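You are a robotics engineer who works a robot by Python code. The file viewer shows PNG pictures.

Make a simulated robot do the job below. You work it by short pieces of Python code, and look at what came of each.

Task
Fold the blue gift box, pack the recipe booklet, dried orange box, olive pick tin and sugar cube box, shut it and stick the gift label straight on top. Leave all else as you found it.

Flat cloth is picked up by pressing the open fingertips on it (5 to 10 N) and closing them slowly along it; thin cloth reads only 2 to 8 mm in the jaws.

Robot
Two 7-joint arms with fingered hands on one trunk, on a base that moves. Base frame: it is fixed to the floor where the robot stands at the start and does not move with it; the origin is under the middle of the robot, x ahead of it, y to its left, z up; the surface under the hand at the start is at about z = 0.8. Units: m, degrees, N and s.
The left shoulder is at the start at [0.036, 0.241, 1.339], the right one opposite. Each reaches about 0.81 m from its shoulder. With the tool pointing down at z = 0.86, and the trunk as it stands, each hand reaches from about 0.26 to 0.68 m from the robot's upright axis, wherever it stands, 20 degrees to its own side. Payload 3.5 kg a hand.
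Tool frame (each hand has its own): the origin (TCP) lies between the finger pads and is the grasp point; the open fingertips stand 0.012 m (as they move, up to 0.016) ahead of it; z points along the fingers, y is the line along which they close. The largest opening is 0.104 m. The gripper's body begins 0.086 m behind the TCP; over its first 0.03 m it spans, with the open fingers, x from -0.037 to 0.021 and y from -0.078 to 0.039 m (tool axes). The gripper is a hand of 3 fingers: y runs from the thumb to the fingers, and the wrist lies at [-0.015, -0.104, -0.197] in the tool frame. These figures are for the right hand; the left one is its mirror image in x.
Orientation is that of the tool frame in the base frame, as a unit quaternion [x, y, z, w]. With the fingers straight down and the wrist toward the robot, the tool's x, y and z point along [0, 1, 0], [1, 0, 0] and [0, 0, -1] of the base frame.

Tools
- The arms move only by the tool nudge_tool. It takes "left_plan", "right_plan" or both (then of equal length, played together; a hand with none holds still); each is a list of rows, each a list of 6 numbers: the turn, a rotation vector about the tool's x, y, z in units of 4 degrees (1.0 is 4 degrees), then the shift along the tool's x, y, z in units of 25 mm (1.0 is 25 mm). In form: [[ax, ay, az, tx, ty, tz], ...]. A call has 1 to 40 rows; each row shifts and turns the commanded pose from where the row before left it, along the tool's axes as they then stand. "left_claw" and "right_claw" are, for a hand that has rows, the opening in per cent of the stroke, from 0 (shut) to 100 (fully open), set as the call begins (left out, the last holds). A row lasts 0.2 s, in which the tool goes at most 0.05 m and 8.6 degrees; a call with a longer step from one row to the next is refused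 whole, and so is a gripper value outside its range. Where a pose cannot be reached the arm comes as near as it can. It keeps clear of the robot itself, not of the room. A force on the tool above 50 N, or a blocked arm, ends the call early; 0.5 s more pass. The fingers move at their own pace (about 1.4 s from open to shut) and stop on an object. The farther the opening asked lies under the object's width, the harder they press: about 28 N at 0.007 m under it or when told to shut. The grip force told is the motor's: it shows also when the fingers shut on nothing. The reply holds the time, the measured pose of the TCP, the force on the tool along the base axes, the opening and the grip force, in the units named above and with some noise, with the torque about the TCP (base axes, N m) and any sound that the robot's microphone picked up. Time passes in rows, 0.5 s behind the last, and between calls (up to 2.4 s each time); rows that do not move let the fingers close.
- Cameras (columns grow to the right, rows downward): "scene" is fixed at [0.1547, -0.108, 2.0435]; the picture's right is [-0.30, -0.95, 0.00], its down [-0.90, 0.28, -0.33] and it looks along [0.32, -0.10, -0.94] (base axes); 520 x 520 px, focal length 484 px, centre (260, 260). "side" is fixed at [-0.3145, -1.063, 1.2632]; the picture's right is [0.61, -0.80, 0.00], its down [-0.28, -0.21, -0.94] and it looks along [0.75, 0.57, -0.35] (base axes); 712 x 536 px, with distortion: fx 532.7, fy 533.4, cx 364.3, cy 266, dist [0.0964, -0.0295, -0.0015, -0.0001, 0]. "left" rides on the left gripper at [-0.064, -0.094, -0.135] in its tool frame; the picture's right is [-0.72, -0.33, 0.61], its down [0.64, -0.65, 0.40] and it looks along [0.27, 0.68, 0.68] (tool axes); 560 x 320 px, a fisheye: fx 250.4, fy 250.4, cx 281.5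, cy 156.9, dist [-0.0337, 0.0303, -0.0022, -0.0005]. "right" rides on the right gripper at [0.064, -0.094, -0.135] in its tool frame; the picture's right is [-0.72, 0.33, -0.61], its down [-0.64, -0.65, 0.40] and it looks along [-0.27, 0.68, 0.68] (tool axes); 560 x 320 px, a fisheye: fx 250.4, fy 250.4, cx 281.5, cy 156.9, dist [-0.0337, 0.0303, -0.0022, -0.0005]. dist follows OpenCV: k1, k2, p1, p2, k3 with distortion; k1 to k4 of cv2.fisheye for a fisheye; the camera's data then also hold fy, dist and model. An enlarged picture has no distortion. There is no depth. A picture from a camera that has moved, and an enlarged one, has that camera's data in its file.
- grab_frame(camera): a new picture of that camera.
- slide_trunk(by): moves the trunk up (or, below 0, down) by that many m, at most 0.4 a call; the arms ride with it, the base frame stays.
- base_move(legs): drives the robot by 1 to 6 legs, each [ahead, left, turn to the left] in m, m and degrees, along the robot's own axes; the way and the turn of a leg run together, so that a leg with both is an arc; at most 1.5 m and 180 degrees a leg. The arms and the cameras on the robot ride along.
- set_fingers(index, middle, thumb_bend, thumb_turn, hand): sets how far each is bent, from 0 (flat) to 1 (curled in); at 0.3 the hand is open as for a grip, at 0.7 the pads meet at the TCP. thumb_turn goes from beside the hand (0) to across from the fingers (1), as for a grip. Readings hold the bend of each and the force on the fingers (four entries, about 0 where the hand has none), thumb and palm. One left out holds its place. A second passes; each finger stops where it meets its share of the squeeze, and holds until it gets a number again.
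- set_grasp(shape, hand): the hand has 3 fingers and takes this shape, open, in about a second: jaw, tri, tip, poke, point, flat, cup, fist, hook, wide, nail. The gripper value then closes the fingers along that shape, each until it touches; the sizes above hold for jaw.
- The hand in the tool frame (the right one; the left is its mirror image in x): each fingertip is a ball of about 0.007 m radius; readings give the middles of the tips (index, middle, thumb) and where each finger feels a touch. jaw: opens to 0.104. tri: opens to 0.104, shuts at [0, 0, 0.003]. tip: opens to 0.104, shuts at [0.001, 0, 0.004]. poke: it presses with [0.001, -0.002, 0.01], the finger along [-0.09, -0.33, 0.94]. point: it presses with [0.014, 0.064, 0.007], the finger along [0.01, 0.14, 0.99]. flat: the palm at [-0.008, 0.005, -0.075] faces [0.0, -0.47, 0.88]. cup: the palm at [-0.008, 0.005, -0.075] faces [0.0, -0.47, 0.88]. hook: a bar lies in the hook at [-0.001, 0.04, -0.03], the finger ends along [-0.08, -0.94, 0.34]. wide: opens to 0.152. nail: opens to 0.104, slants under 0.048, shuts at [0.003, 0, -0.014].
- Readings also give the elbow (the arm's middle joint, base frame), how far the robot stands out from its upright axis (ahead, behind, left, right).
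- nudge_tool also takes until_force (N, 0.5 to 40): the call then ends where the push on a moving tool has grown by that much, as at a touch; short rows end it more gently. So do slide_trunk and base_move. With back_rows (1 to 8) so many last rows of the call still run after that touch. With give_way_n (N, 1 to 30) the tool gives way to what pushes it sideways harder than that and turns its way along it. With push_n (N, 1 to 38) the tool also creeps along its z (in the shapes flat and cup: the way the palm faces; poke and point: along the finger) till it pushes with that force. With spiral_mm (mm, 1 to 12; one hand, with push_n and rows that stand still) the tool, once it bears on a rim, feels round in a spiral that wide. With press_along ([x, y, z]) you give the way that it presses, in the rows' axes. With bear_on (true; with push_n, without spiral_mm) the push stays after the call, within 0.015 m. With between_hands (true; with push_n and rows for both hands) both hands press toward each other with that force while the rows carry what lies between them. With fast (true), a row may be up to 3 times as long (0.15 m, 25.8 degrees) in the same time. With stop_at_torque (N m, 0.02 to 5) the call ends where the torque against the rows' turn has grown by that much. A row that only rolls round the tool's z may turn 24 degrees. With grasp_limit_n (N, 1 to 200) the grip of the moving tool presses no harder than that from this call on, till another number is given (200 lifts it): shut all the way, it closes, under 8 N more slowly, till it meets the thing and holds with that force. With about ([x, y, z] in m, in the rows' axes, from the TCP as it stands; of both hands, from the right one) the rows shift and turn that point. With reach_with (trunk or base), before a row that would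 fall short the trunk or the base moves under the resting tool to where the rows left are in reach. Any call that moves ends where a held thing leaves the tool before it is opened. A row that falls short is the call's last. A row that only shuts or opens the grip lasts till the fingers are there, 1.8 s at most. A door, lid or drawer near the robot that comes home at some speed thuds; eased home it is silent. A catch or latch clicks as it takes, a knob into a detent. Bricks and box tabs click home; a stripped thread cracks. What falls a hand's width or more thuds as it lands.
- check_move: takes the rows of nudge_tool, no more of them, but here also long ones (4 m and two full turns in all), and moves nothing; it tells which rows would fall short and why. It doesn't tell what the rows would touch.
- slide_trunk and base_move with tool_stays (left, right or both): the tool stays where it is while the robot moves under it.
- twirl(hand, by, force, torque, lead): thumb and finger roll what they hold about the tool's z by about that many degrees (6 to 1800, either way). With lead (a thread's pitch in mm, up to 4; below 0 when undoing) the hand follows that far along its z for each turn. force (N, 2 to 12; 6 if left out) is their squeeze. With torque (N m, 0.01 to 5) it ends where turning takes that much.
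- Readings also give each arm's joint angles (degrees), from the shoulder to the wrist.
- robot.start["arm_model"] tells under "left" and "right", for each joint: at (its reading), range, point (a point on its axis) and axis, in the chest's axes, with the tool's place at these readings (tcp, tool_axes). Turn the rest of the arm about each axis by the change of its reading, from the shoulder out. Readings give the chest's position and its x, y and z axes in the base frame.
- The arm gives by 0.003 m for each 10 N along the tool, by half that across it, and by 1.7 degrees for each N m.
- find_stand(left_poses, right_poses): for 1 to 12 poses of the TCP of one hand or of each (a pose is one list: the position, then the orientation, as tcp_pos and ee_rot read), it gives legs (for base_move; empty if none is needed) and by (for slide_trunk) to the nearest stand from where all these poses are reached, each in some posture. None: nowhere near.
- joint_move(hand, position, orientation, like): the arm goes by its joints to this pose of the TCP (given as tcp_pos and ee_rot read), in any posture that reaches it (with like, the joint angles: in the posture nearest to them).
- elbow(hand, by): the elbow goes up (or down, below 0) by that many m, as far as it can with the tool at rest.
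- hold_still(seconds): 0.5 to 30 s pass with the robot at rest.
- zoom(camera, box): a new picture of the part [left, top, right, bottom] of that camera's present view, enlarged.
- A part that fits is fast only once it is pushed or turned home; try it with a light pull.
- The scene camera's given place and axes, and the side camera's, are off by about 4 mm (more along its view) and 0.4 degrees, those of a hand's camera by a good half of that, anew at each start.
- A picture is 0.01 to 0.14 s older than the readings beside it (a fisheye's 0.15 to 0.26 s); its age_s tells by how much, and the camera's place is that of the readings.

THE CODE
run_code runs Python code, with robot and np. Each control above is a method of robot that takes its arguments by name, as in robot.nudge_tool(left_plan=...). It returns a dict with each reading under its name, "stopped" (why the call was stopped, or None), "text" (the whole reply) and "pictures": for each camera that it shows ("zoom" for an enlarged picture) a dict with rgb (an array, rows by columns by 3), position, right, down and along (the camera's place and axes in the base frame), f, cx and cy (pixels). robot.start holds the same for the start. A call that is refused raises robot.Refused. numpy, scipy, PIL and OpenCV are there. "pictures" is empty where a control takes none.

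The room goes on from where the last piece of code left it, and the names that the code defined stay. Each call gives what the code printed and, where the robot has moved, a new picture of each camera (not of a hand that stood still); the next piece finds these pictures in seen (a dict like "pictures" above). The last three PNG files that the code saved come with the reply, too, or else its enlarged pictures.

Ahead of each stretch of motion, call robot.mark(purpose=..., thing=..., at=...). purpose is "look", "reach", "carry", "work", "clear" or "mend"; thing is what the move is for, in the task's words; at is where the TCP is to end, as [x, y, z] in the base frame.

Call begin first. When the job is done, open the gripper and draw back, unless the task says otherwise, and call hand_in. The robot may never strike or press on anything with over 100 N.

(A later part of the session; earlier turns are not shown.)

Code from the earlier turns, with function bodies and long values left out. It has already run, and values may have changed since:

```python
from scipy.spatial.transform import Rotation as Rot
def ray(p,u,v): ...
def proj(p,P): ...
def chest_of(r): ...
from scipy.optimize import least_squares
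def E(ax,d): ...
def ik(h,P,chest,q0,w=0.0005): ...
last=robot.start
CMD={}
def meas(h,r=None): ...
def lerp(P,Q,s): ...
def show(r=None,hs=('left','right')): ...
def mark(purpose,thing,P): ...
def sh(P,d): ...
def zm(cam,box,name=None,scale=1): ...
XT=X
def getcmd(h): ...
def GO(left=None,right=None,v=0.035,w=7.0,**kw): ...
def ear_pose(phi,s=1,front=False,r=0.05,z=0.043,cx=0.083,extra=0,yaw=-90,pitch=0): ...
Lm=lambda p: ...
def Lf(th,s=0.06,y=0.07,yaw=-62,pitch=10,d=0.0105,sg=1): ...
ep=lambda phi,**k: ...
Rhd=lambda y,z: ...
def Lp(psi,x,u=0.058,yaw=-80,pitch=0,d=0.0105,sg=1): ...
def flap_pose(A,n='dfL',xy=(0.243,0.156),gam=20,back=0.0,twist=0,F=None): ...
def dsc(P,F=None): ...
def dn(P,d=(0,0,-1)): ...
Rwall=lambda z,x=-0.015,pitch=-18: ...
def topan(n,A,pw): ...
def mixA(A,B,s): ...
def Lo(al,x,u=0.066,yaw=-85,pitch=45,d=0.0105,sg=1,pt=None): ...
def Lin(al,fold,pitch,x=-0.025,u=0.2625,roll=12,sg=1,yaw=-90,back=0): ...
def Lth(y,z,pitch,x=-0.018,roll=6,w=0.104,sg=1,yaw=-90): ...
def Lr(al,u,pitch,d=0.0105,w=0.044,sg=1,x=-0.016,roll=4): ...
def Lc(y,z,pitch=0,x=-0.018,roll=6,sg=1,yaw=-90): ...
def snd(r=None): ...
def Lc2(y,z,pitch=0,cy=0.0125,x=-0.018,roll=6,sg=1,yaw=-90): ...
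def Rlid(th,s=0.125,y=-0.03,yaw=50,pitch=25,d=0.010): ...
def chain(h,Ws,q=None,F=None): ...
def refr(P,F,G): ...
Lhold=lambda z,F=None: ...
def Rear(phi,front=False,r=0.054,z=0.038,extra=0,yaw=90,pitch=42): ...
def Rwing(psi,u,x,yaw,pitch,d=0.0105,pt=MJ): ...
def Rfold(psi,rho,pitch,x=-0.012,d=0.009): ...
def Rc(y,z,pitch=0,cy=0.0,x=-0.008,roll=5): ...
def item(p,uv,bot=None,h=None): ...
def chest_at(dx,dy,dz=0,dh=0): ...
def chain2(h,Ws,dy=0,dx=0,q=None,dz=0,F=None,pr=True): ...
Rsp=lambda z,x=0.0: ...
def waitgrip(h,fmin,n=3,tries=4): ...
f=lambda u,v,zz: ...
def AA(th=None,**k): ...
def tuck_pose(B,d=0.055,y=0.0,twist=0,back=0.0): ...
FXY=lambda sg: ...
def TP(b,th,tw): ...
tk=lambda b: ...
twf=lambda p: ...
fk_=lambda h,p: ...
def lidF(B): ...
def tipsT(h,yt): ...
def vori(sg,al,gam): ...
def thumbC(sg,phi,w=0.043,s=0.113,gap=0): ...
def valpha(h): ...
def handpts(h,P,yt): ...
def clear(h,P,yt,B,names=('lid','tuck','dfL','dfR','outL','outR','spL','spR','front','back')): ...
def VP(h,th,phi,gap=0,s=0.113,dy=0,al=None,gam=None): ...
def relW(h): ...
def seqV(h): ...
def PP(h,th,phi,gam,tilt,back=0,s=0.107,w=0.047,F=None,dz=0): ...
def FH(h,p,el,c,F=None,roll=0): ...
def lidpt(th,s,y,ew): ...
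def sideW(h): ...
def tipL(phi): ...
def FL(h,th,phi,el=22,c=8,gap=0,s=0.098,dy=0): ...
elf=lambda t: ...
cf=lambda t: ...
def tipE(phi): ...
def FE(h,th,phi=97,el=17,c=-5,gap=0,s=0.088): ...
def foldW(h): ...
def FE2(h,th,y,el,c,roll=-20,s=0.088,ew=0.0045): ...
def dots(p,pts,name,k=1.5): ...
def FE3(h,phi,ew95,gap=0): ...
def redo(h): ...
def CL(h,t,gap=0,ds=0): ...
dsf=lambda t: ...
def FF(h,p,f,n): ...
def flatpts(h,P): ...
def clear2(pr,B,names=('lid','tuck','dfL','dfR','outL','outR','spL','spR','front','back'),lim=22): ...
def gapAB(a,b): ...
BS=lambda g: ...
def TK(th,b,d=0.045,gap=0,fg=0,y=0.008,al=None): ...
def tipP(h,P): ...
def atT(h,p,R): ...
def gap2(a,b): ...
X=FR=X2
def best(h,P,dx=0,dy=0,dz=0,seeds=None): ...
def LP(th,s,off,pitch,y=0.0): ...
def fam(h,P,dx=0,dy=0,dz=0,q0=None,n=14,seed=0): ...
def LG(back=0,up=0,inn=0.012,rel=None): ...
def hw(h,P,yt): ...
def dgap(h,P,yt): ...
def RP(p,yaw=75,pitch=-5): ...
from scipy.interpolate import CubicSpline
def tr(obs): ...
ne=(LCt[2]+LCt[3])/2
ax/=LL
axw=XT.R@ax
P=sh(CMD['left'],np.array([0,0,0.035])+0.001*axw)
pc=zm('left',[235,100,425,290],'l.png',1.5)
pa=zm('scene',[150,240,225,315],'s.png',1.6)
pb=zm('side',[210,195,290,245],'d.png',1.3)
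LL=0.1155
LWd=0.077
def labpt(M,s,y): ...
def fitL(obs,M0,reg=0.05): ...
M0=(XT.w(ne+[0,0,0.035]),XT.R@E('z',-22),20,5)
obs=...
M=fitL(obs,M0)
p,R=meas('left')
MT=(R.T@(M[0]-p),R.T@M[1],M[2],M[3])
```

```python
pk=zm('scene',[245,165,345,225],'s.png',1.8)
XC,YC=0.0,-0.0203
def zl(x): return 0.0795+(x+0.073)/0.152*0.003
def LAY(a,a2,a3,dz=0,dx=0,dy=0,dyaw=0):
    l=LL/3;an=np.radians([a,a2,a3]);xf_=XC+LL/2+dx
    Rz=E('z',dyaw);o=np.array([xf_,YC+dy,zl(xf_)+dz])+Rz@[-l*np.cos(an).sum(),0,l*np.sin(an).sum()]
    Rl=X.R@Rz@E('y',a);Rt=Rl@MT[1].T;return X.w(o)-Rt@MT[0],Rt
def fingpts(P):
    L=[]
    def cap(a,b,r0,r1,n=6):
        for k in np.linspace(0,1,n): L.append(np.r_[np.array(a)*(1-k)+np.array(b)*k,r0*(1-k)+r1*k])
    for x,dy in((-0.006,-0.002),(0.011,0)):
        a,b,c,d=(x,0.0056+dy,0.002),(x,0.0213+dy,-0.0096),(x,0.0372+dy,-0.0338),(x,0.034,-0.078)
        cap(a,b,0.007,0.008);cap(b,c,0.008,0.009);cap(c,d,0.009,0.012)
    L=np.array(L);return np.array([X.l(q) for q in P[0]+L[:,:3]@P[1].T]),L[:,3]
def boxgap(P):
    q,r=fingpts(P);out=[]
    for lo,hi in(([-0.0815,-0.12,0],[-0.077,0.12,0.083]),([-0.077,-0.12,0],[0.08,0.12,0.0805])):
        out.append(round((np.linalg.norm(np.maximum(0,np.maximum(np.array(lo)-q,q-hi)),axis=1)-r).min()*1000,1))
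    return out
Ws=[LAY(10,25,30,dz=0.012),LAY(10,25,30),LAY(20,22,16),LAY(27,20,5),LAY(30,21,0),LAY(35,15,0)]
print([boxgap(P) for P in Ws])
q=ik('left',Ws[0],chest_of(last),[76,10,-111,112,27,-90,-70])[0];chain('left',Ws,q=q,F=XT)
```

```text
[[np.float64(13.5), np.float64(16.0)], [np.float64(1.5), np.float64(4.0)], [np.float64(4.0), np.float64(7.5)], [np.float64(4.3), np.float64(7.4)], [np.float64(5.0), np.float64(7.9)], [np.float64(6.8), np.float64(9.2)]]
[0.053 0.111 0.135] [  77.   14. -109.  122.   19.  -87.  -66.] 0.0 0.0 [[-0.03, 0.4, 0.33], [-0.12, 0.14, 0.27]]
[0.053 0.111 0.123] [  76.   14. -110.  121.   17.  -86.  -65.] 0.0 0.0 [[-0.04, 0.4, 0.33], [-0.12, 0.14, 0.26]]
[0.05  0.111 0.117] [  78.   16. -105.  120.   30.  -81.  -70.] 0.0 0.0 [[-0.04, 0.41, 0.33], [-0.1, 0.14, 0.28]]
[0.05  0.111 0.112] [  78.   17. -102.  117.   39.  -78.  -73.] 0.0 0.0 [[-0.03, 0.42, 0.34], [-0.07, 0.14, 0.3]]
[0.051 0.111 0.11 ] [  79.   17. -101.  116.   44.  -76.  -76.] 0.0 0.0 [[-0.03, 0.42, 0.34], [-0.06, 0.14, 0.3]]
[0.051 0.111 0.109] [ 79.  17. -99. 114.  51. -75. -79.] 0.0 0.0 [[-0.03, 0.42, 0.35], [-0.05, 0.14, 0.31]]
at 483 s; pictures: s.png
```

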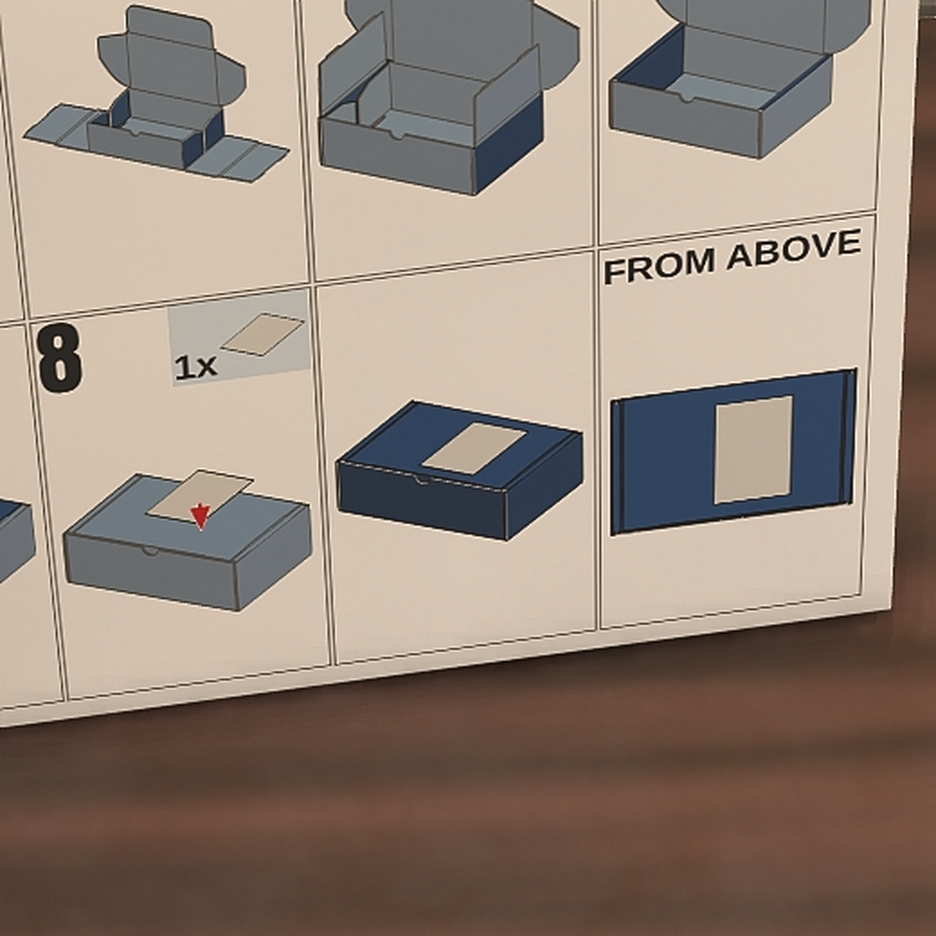

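```python
HV=LAY(14,29,34,dz=0.014);C0=CMD['left']
a=XT.l(C0[0]);b=XT.l(HV[0]);print(a,b)
cs=CubicSpline([0,0.12,0.5,0.85,1],[a,[a[0]-0.008,a[1]-0.035,0.138],[0.085,0.38,0.165],[0.057,0.17,0.158],b],bc_type='natural')
Wl=[(XT.w(cs(s)),lerp(C0,HV,s)[1]) for s in np.linspace(0,1,17)[1:]]
q=chain('left',Wl[1::2],F=XT)
print([min(boxgap(P)) for P in Wl[8:]])
Wl=[(Wl[0],0.018)]+Wl[1:-2]+[(Wl[-2],0.025),(Wl[-1],0.015)]
mark('carry','gift label',HV)
r=GO(left=Wl,v=0.035,w=6,hold=1);snd()
pa=zm('scene',[315,235,445,365],'s.png',1.8)
pb=zm('side',[250,225,400,335],'d.png',1.3)
pc=zm('right',[120,10,320,210],'r.png',1.5)
```

```text
[0.1346305  0.62048922 0.1085    ] [0.05652404 0.11145688 0.14318984]
[0.126 0.584 0.139] [  87.   87. -117.   92.  -15.   19.  -89.] 0.0 0.0 [[-0.28, 0.66, 0.42], [-0.05, 0.66, 0.25]]
[0.114 0.529 0.157] [  88.   90. -115.  108.  -71.   11.  -30.] 0.0 0.0 [[-0.29, 0.66, 0.42], [-0.06, 0.6, 0.27]]
[0.1   0.459 0.163] [  83.   88. -110.  123. -141.   18.   44.] 0.0 0.0 [[-0.28, 0.66, 0.42], [-0.08, 0.52, 0.29]]
[0.085 0.38  0.165] [  77.   79. -105.  134. -161.   37.   71.] 0.0 0.0 [[-0.24, 0.65, 0.4], [-0.09, 0.44, 0.29]]
[0.072 0.298 0.165] [  68.   63.  -96.  140. -164.   60.   81.] 0.0 0.0 [[-0.17, 0.61, 0.36], [-0.1, 0.35, 0.3]]
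[0.061 0.222 0.163] [  67.   44.  -94.  138. -164.   78.   89.] 0.0 0.0 [[-0.11, 0.55, 0.32], [-0.11, 0.27, 0.3]]
[0.057 0.159 0.156] [  66.   28.  -93.  131. -162.   88.   94.] 0.0 0.0 [[-0.08, 0.47, 0.29], [-0.11, 0.2, 0.3]]
[0.057 0.111 0.143] [  64.   17.  -92.  122. -161.   91.   97.] 0.0 0.0 [[-0.06, 0.42, 0.28], [-0.11, 0.14, 0.29]]
[np.float64(91.5), np.float64(60.0), np.float64(44.2), np.float64(42.8), np.float64(40.2), np.float64(36.3), np.float64(31.0), np.float64(24.9)]
t 487.2 stopped: None []
  l p [-0.0357 -0.0215  0.1429] ypr [-153.2  -72.4   35.5] err [ 0.6 -1.2 -0.3] F [-0.4 -0.2 -0.3] w 0.0001 g 7.1 ff [4.3, 1.7, 0.1, 0.0, 6.6, 0.1] q [66, 17, -94, 122, -160, 90, 98]
     tips [[-0.0309, -0.0168, 0.14], [-0.0357, -0.0327, 0.1399], [-0.0303, -0.0206, 0.1495]] [('left_touch', [[-0.0053, -0.0014, 0.004], [0.011, 0.0005, 0.0025], [-0.0008, -0.0015, 0.0029]])]
{} []
at 487 s; pictures: scene, left, side, s.png, d.png, r.png
```

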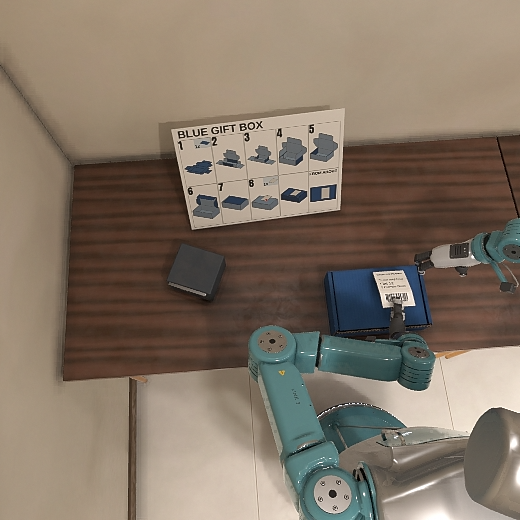

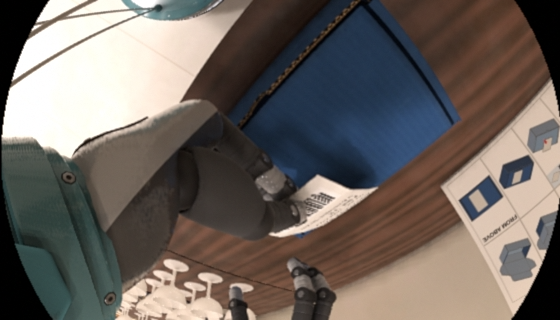

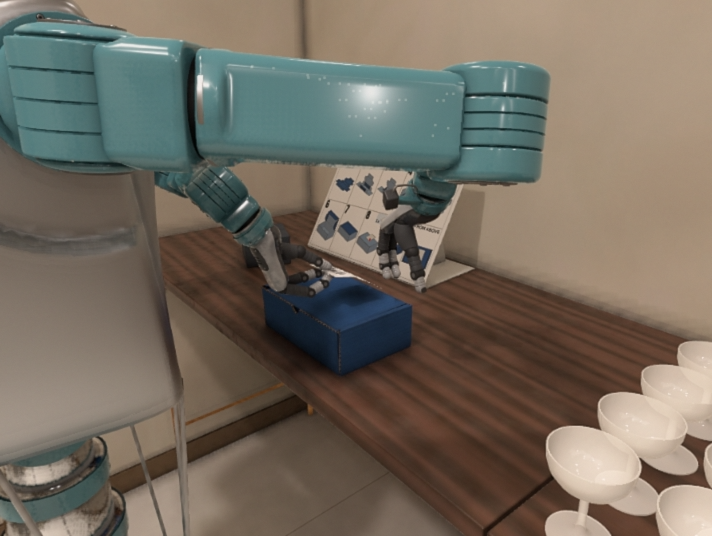

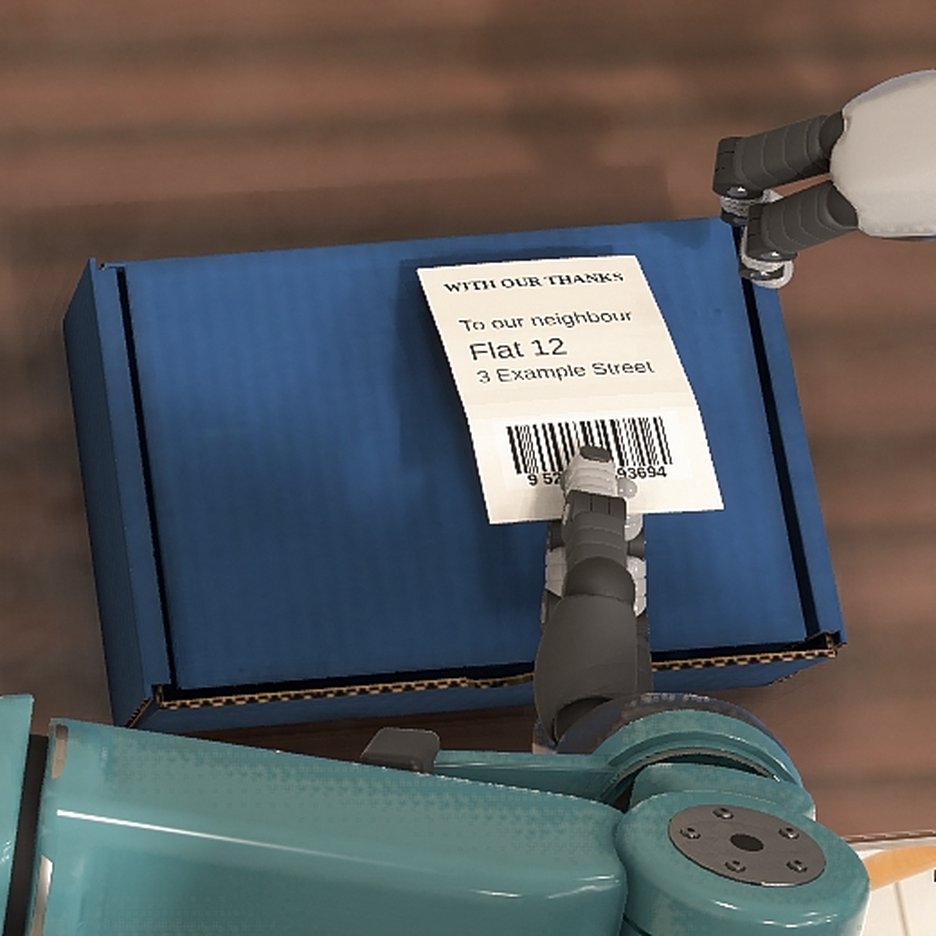

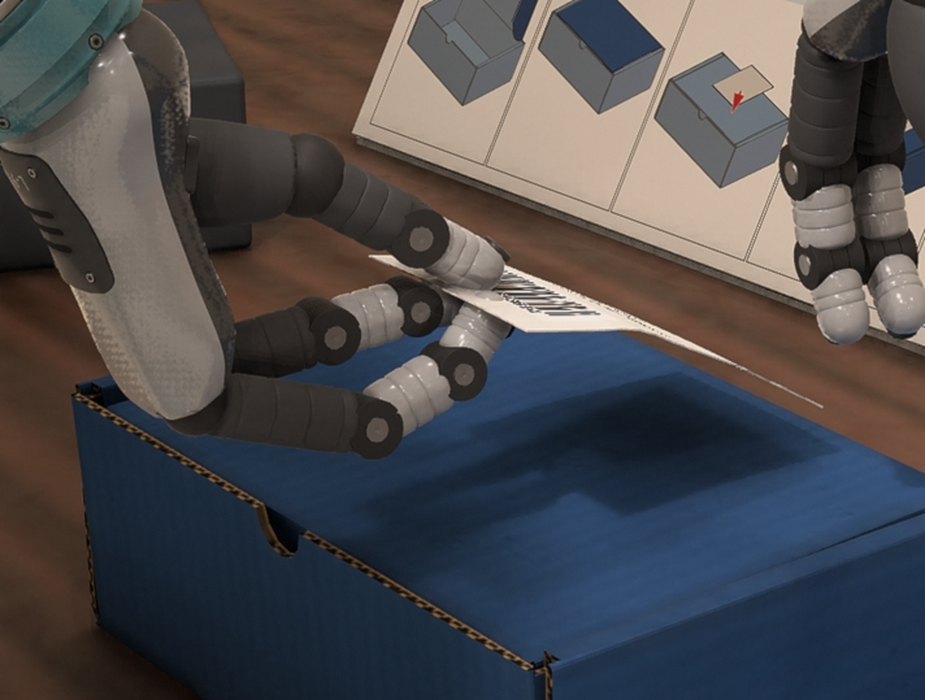

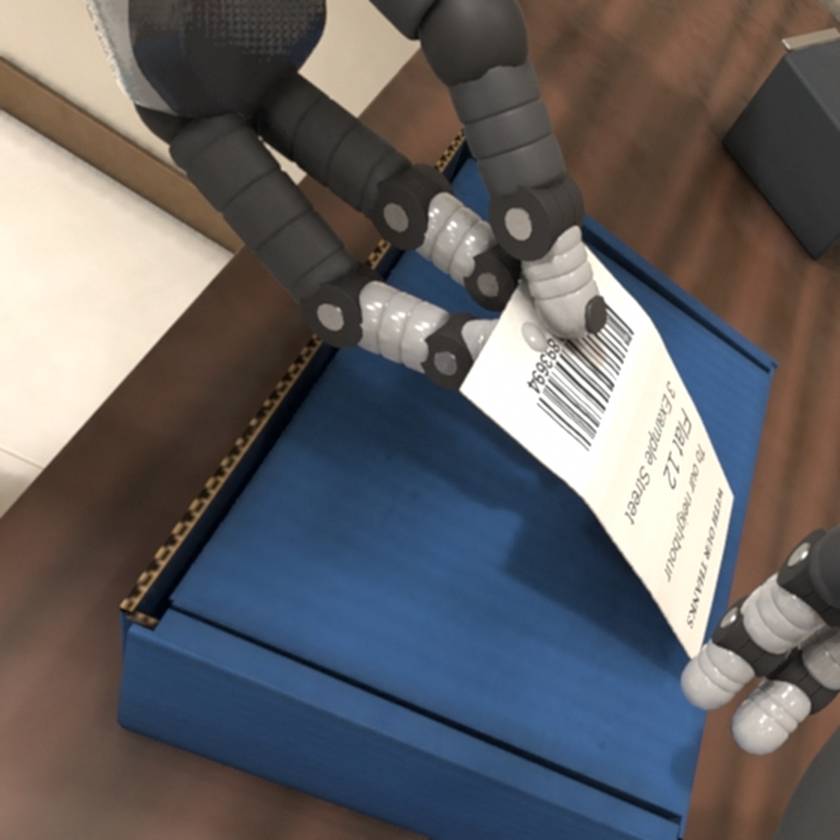

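```python
from scipy.ndimage import map_coordinates
def edgefit(p,k,a,b,ch=None,w=4,t0=0.08,t1=0.92,n=60,sign=0):
    im=p['rgb'].astype(float);g=im.sum(2) if ch is None else im@np.array(ch,float)
    a=np.array(a)/k;b=np.array(b)/k;d=(b-a)/np.linalg.norm(b-a);nn=np.array([-d[1],d[0]]);us=np.arange(-w,w+.01,0.25);P=[]
    for t in np.linspace(t0,t1,n):
        c=a+(b-a)*t;q=c+us[:,None]*nn;v=map_coordinates(g,[q[:,1]-.5,q[:,0]-.5],order=1);gr=np.gradient(v)
        gr=np.abs(gr) if sign==0 else np.maximum(0,gr*sign)
        i=gr.argmax();m=np.abs(us-us[i])<=1.25;P.append(c+nn*(us[m]@gr[m]/gr[m].sum()))
    P=np.array(P)
    for _ in range(2):
        c=P.mean(0);dd=np.linalg.svd(P-c)[2][0];r=(P-c)@[-dd[1],dd[0]];P=P[np.abs(r)<max(0.3,2*r.std())]
    return c,dd,r.std()
def isect(L1,L2):
    t=np.linalg.solve(np.array([L1[1],-L2[1]]).T,L2[0]-L1[0]);return L1[0]+t[0]*L1[1]
def onX(p,uv,z,F=None):
    F=F or X;o,d=ray(p,*uv);o=F.l(o);d=F.R.T@d;return o+d*(z-o[2])/d[2]
def lineX(p,L,z,half=40):
    a=onX(p,L[0]-half*L[1],z);b=onX(p,L[0]+half*L[1],z);return ((a+b)/2).round(4),round((np.degrees(np.arctan2(b[1]-a[1],b[0]-a[0]))+45)%90-45,2),round(L[2],2)
print('lid back',lineX(pa,edgefit(pa,1.8,(140,263),(715,218),ch=[-1,0,1],t0=0.02,t1=0.98),0.082))
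print('lid front',lineX(pa,edgefit(pa,1.8,(185,687),(530,661),ch=[0,0,1],w=2.5),0.079))
print('lid left',lineX(pa,edgefit(pa,1.8,(128,275),(177,680),ch=[0,0,1],w=2.5,sign=-1),0.0805))
print('lid right',lineX(pa,edgefit(pa,1.8,(745,300),(805,635),ch=[0,0,1],w=2.5,sign=1),0.0805))
p,R=meas('left');M0=(p+R@MT[0],R@MT[1],MT[2],MT[3])
obs=[(pa,1.8,(1,1),(416,268),1),(pa,1.8,(1,-1),(636,255),1),(pa,1.8,(0,-1),(724,509),1),(pa,1.8,(0,1),(490,524),1),
(pb,1.3,(0,1),(369,256),1),(pb,1.3,(0,-1),(526,331),1),(pb,1.3,(1,-1),(823,407),1),(pb,1.3,(1/3,-1),(633,330),.5)]
obsr=[(pc,1.5,(0,-1),(461,389),1),(pc,1.5,(1,-1),(692,658),1),(pc,1.5,(1,1),(734,496),1),(pc,1.5,(1/3,-1),(580,494),.5),(pc,1.5,(1/3,1),(661,334),.5)]
for ob in (obs,obsr,obs+obsr):
    M=fitL(ob,M0);print(Rot.from_matrix(X.R.T@M[1]).as_euler('ZYX',degrees=True).round(1),[X.l(labpt(M,s*LL,y)).round(4).tolist() for s,y in[(0,1),(0,-1),(1,1),(1,-1)]])
print('pred',Rot.from_matrix(X.R.T@M0[1]).as_euler('ZYX',degrees=True).round(1),[X.l(labpt(M0,s*LL,y)).round(4).tolist() for s,y in[(0,1),(0,-1),(1,1),(1,-1)]])
print('far edge',lineX(pa,edgefit(pa,1.8,(416,268),(636,255)),0.1));print('near edge',lineX(pa,edgefit(pa,1.8,(490,524),(724,509),t0=0.7,t1=0.97),0.146))
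print('lid FR',X.l(tr([(pa,1.8,(806,640)),(pc,1.5,(172,603))])[0]).round(4),X.l(tr([(pa,1.8,(806,640)),(pb,1.3,(549,651))])[0]).round(4),'BR',X.l(tr([(pa,1.8,(731,217)),(pc,1.5,(681,815))])[0]).round(4))
```

```text
lid back (array([ 0.0754, -0.0002,  0.082 ]), np.float64(0.09), np.float64(0.16))
lid front (array([-0.078,  0.048,  0.079]), np.float64(0.09), np.float64(0.18))
lid left (array([-0.0034,  0.1101,  0.0805]), np.float64(-0.37), np.float64(0.12))
lid right (array([-0.0167, -0.1079,  0.0805]), np.float64(-0.59), np.float64(0.09))
res [0.3 0.2 0.1 0.2 0.6 0.2 0.2 0.8] bends 14.6 5.8
[-1.3 13.4 -1. ] [[-0.0432, 0.0131, 0.1457], [-0.0447, -0.0639, 0.1469], [0.0602, 0.0104, 0.0972], [0.0587, -0.0666, 0.0985]]
res [0.5 0.4 0.6 0.4 1.7] bends 12.9 16.7
[-3.   9.5 -0.3] [[-0.0398, 0.0223, 0.1376], [-0.0437, -0.0546, 0.138], [0.0634, 0.0168, 0.0922], [0.0595, -0.0601, 0.0925]]
res [0.5 0.7 0.5 0.7 0.7 0.3 0.8 0.8 0.6 2.4 0.1 0.7 2.4] bends 9.5 18.9
[-1.4 12.4 -0.7] [[-0.0429, 0.0135, 0.1459], [-0.0446, -0.0635, 0.1468], [0.0595, 0.0107, 0.0981], [0.0579, -0.0663, 0.099]]
pred [-0.4 14.   0. ] [[-0.0443, 0.0171, 0.1453], [-0.0448, -0.0599, 0.1453], [0.0581, 0.0164, 0.0949], [0.0575, -0.0606, 0.0949]]
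far edge (array([ 0.059, -0.028,  0.1  ]), np.float64(-0.69), np.float64(0.25))
near edge (array([-0.0443, -0.0515,  0.146 ]), np.float64(-1.29), np.float64(0.16))
lid FR [-0.077  -0.1084  0.0762] [-0.0752 -0.1089  0.0791] BR [ 0.0746 -0.1085  0.0824]
at 487 s; pictures: none, as the robot has not moved
```

```python
M=fitL(obs,M0);p,R=CMD['left'];MT=(R.T@(M[0]-p),R.T@M[1],M[2],M[3]);XC,YC=-0.001,-0.0195
P=LAY(16,30.3,36,dz=0.004,dyaw=0.05);print(boxgap(P))
mark('carry','gift label',P)
r=GO(left=[P],v=0.004,w=1.5,hold=1)
pa=zm('scene',[315,235,445,365],'s.png',1.8)
pb=zm('side',[250,225,400,335],'d.png',1.3)
pc=zm('right',[120,10,320,210],'r.png',1.5)
```

```text
res [0.3 0.2 0.1 0.2 0.6 0.2 0.2 0.8] bends 14.6 5.8
[np.float64(19.1), np.float64(21.7)]
t 488.1 stopped: None []
  l p [-0.0375 -0.0142  0.1346] ypr [-157.   -70.4   30.1] err [-0.2  0.2 -0.8] F [-0.1 -0.3 -1. ] w 0.0001 g 7.2 ff [4.3, 1.6, 0.0, 0.0, 6.7, 0.0] q [65, 18, -93, 122, -158, 91, 98]
     tips [[-0.0329, -0.0092, 0.1316], [-0.0373, -0.0252, 0.1314], [-0.0318, -0.0131, 0.141]] [('left_touch', [[-0.0048, -0.0027, 0.0045], [0.0102, 0.0004, 0.0032], [-0.0017, -0.0017, 0.0031]])]
at 488 s; pictures: scene, left, side, s.png, d.png, r.png
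```

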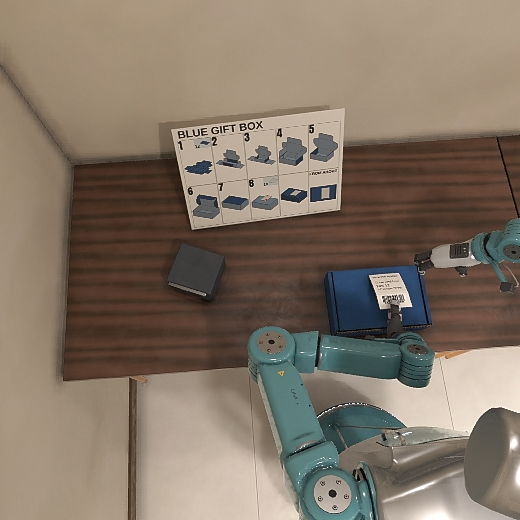

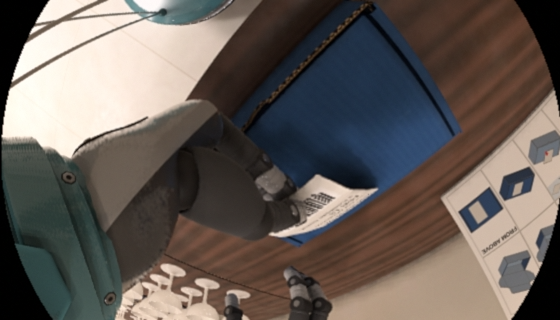

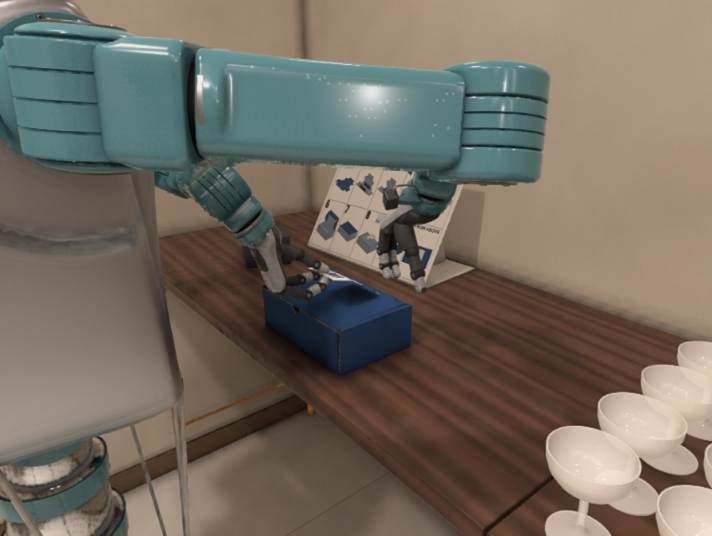

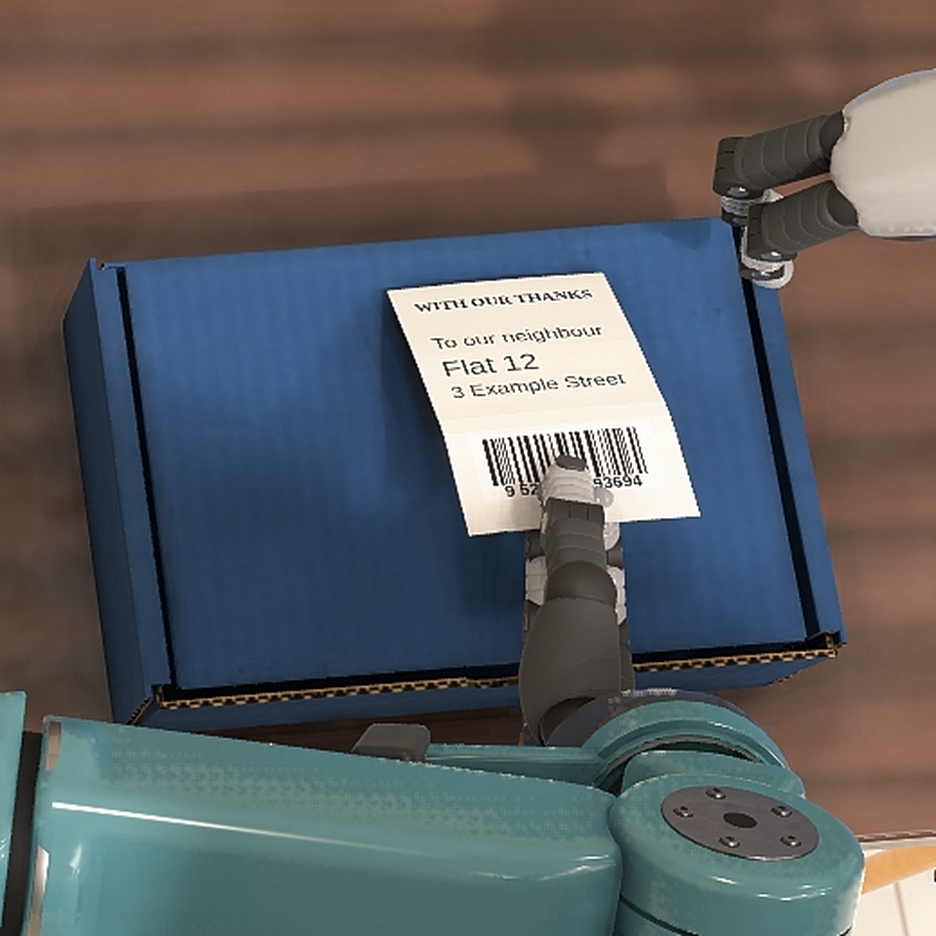

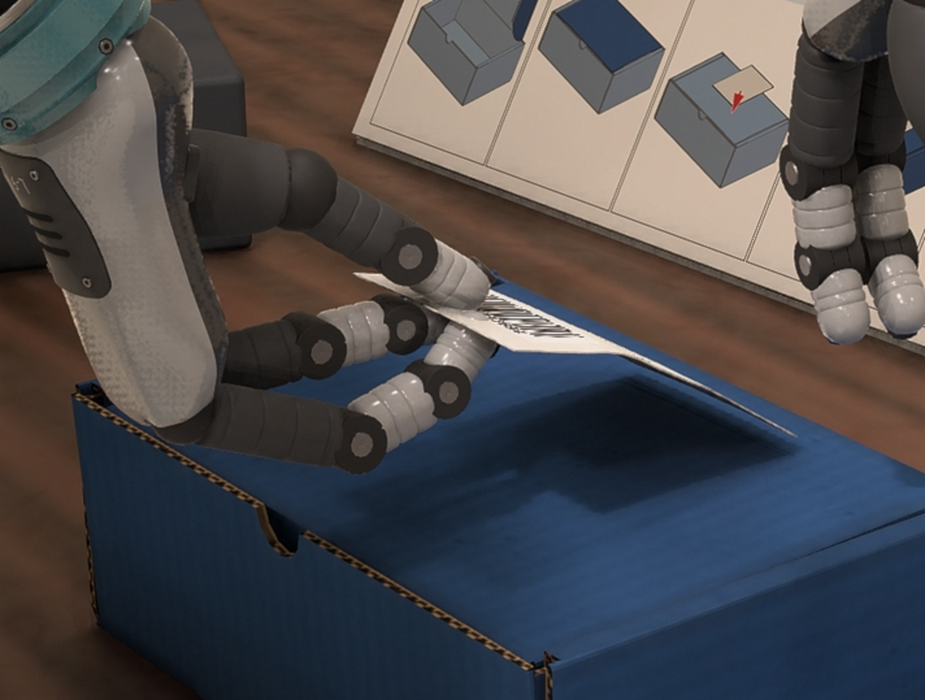

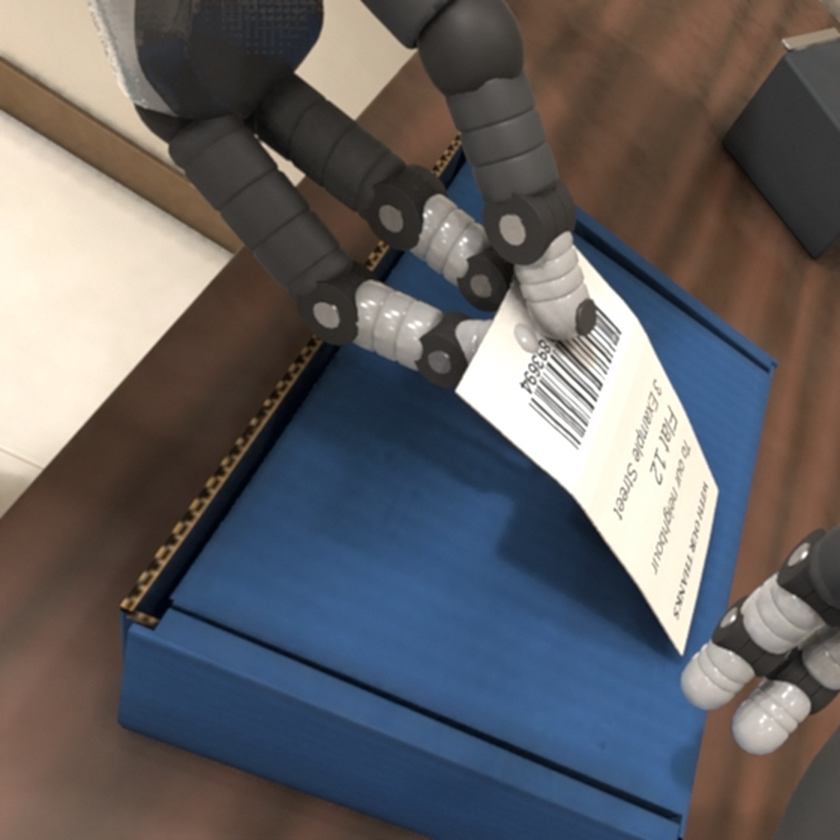

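```python
p,R=CMD['left'];M0=(p+R@MT[0],R@MT[1],MT[2],MT[3])
obs=[(pa,1.8,(1,1),(387,290),1),(pa,1.8,(1,-1),(602,273),1),(pa,1.8,(0,-1),(700,517),1),(pa,1.8,(0,1),(469,536),1),
(pb,1.3,(0,1),(353,273),1),(pb,1.3,(0,-1),(513,351),1),(pb,1.3,(1,-1),(798,436),1),(pb,1.3,(1/3,-1),(617,353),.5)]
M=fitL(obs,M0);print(Rot.from_matrix(X.R.T@M[1]).as_euler('ZYX',degrees=True).round(1),[X.l(labpt(M,s*LL,y)).round(4).tolist() for s,y in[(0,1),(0,-1),(1,1),(1,-1)]])
print('far edge',lineX(pa,edgefit(pa,1.8,(387,290),(602,273)),0.0865))
print('right cam: far edge',lineX(pc,edgefit(pc,1.5,(718,492),(682,655)),0.0865),'lid back',lineX(pc,edgefit(pc,1.5,(768,385),(738,540),ch=[-1,0,1]),0.0825))
```

```text
res [0.1 0.2 0.3 0.3 0.7 0.2 0.3 0.7] bends 15.0 5.3
[ 0.3 15.6 -0.1] [[-0.0453, 0.0188, 0.1393], [-0.0449, -0.0582, 0.1394], [0.0562, 0.0192, 0.0868], [0.0566, -0.0578, 0.0869]]
far edge (array([ 0.0567, -0.0188,  0.0865]), np.float64(0.63), np.float64(0.26))
right cam: far edge (array([ 0.0597, -0.0206,  0.0865]), np.float64(0.46), np.float64(0.23)) lid back (array([0.0755, 0.0546, 0.0825]), np.float64(0.3), np.float64(0.15))
at 488 s; pictures: none, as the robot has not moved
```

```python
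k_=dict(dyaw=-0.2)
LWs=[LAY(17,30,35,**k_),LAY(22,24,19,**k_),LAY(28,18,7,**k_),LAY(32,15,1.5,**k_)]
print([boxgap(P) for P in LWs])
RWs=[RP([0.040,-0.045,0.128]),RP([0.038,-0.021,0.103])]
mark('carry','gift label',LWs[-1])
r=GO(left=LWs,right=RWs,v=0.008,w=2,hold=1);snd()
pa=zm('scene',[315,235,445,365],'s.png',1.8)
pb=zm('side',[250,225,400,335],'d.png',1.3)
```

```text
[[np.float64(15.6), np.float64(18.3)], [np.float64(10.0), np.float64(13.2)], [np.float64(6.1), np.float64(9.0)], [np.float64(4.9), np.float64(7.6)]]
t 490.9 stopped: None []
  l p [-0.0449 -0.0156  0.1092] ypr [-167.5  -55.3   18.7] err [ 0.5 -1.7  1. ] F [-0.4  0.6 -0.1] w 0.0001 g 6.5 ff [4.2, 1.7, 0.0, 0.0, 6.4, 0.0] q [64, 18, -86, 116, -140, 87, 92]
     tips [[-0.0425, -0.0114, 0.1036], [-0.0457, -0.0267, 0.106], [-0.0386, -0.0144, 0.1135]] [('left_touch', [[-0.0049, -0.0025, 0.0048], [0.0112, -0.0004, 0.0028], [-0.0007, -0.0016, 0.0032]])]
  r p [ 0.0269 -0.0531  0.1098] ypr [75.  -4.8 -0. ] err [ 0.7  0.4 -0.5] F [-0.3 -0.7 -0.2] w 0.0787 g 0.0 ff [0.0, 0.1, 0.1, 0.1, 0.0, 0.0] q [89, 27, -103, 89, 93, -42, -16]
     tips [[0.0307, -0.0179, 0.1025], [0.0483, -0.0232, 0.1026], [0.0163, -0.1088, 0.1124]] []
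{} []
at 491 s; pictures: scene, right, left, side, s.png, d.png
```

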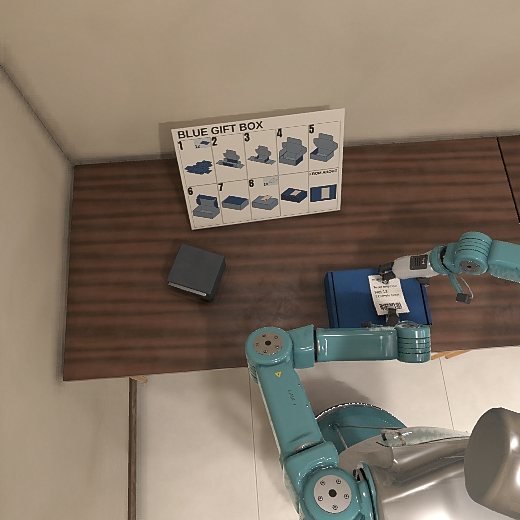

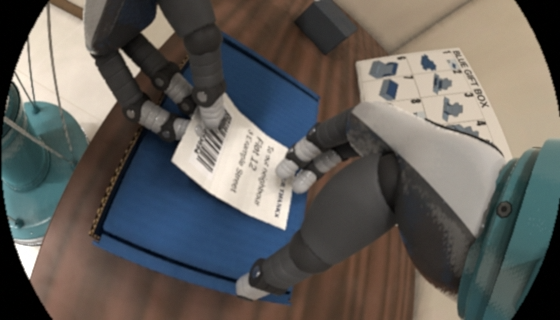

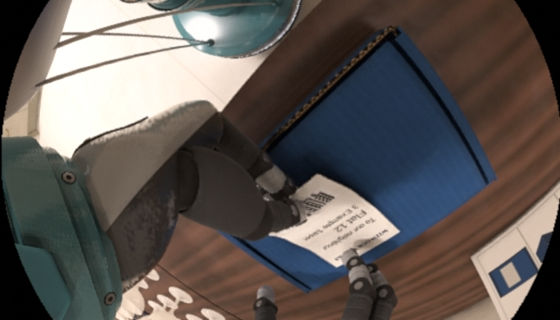

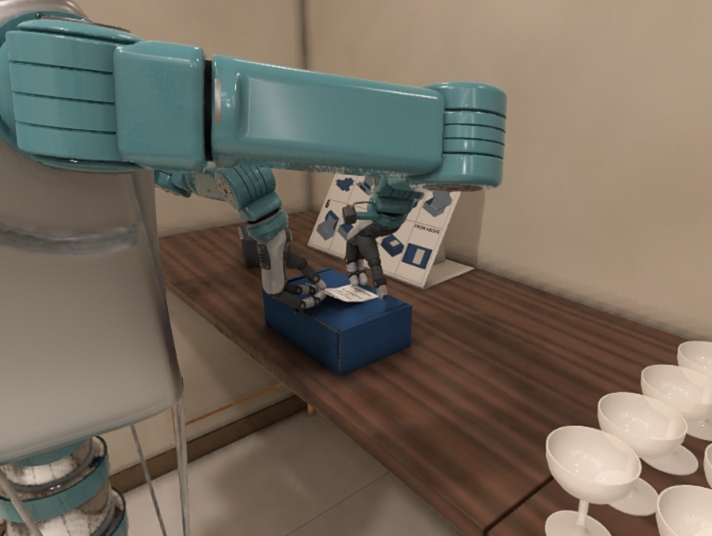

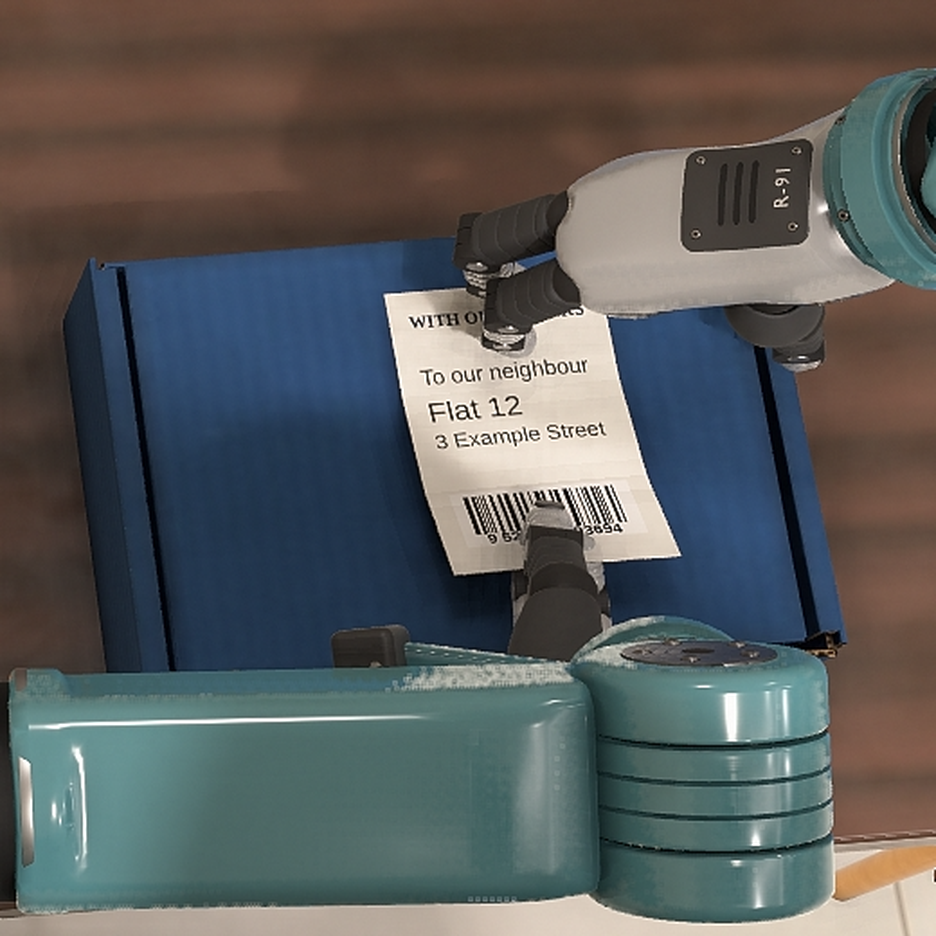

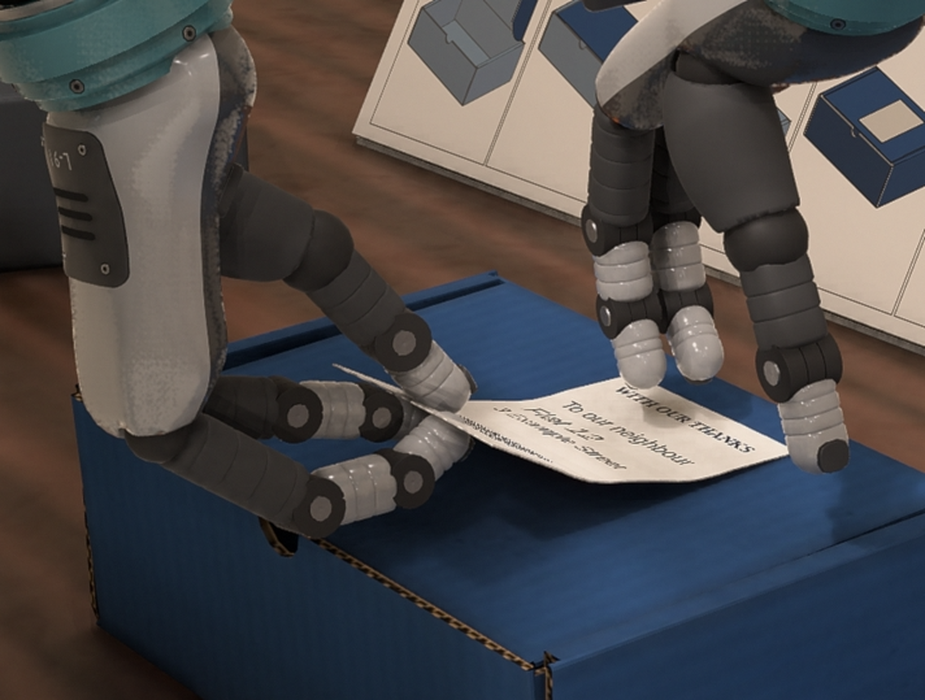

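```python
pc=zm('right',[150,70,330,250],'r.png',1.5)
pl=zm('left',[260,150,420,310],'l.png',1.5)
print('scene far edge',lineX(pa,edgefit(pa,1.8,(384,293),(465,287)),0.0825))
print('scene left edge',lineX(pa,edgefit(pa,1.8,(384,293),(399,392)),0.0825))
print('scene near edge',onX(pa,(454/1.8,575/1.8),0.1135).round(4),onX(pa,(682/1.8,556/1.8),0.1135).round(4))
print(onX(pa,(384/1.8,293/1.8),0.0825))
```

```text
scene far edge (array([0.056 , 0.0049, 0.0825]), np.float64(0.43), np.float64(0.19))
scene left edge (array([0.0381, 0.0192, 0.0825]), np.float64(0.99), np.float64(0.16))
scene near edge [-0.0529  0.019   0.1135] [-0.0524 -0.0586  0.1135]
[0.05634965 0.01941497 0.0825    ]
at 491 s; pictures: r.png, l.png
```

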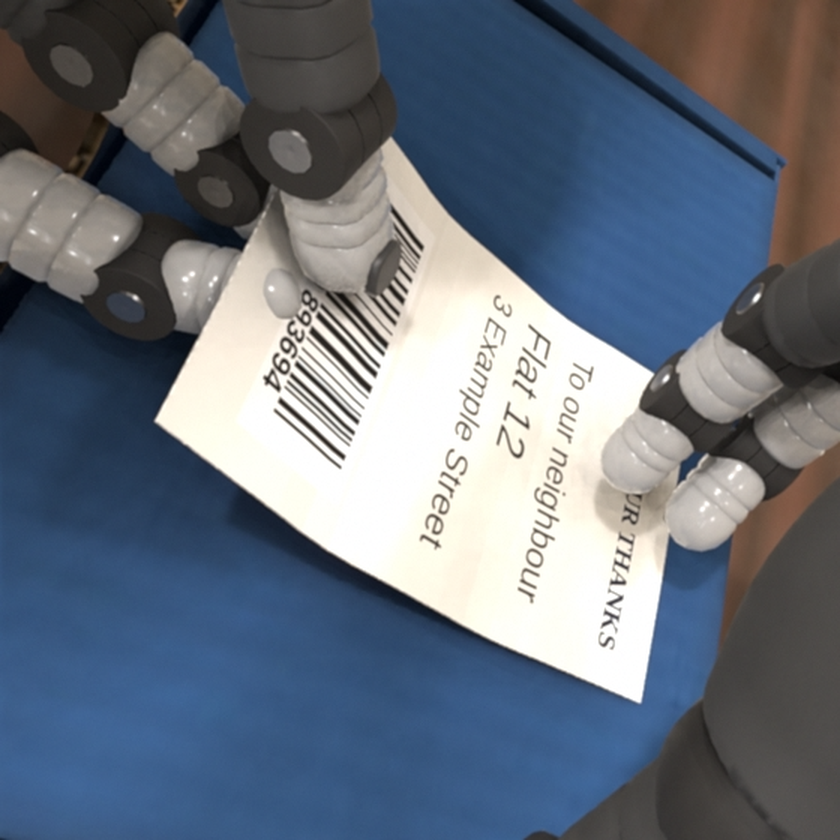

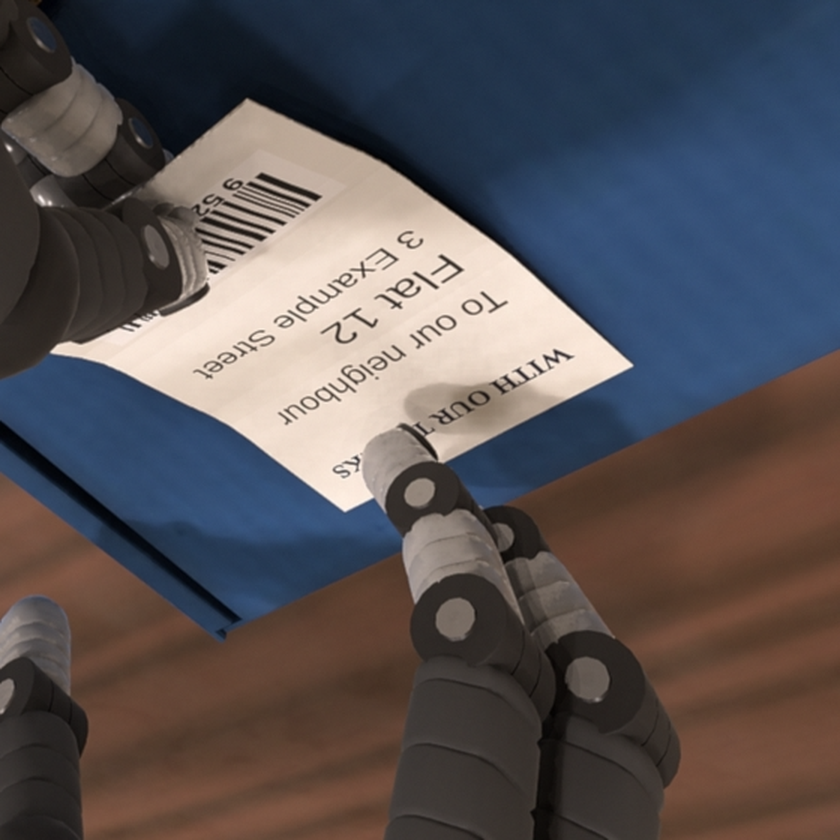

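```python
P=RP([0.036,-0.021,0.084])
mark('work','gift label',P)
r=GO(right=[(RP([0.036,-0.021,0.094]),0.005),(P,0.002)],until_force=5);snd();show(hs=('left',))
pb=zm('side',[250,225,400,335],'d.png',1.3)
pc=zm('right',[150,70,330,250],'r.png',1.5)
```

```text
t 492.9 stopped: stopped in row 7 (right hand): the force on the tool changed by as much as was asked; the commanded pose now lies on the row's line, as far along as the tool got []
  r p [ 0.0239 -0.0536  0.0954] ypr [75.1 -4.7 -0. ] err [0. 0. 0.] F [0.2 0.8 1.1] w 0.0782 g 0.2 ff [0.0, 1.6, 0.0, 0.0, 0.0, 0.1] q [88, 27, -104, 88, 92, -41, -16]
     tips [[0.0277, -0.0184, 0.0882], [0.0444, -0.0236, 0.089], [0.0135, -0.1094, 0.0979]] [('right_touch', [None, [-0.0125, 0.034, 0.0117], None])]
{} ["stopped in row 7 (right hand): the force on the tool changed by as much as was asked; the commanded pose now lies on the row's line, as far along as the tool got"]
t 492.9 stopped: stopped in row 7 (right hand): the force on the tool changed by as much as was asked; the commanded pose now lies on the row's line, as far along as the tool got []
  l p [-0.0449 -0.0155  0.1092] ypr [-167.5  -55.3   18.7] err [ 0.6 -0.7  1.4] F [-0.  -0.4 -0.7] w 0.0001 g 7.0 ff [4.1, 2.0, 0.0, 0.0, 6.2, 0.0] q [64, 18, -86, 116, -140, 87, 92]
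     tips [[-0.0424, -0.0113, 0.1036], [-0.0456, -0.0265, 0.106], [-0.0385, -0.0143, 0.1135]] [('left_touch', [[-0.0045, -0.002, 0.0046], [0.0098, -0.0006, 0.0032], [-0.0019, -0.0028, 0.0026]])]
at 493 s; pictures: scene, right, side, d.png, r.png
```

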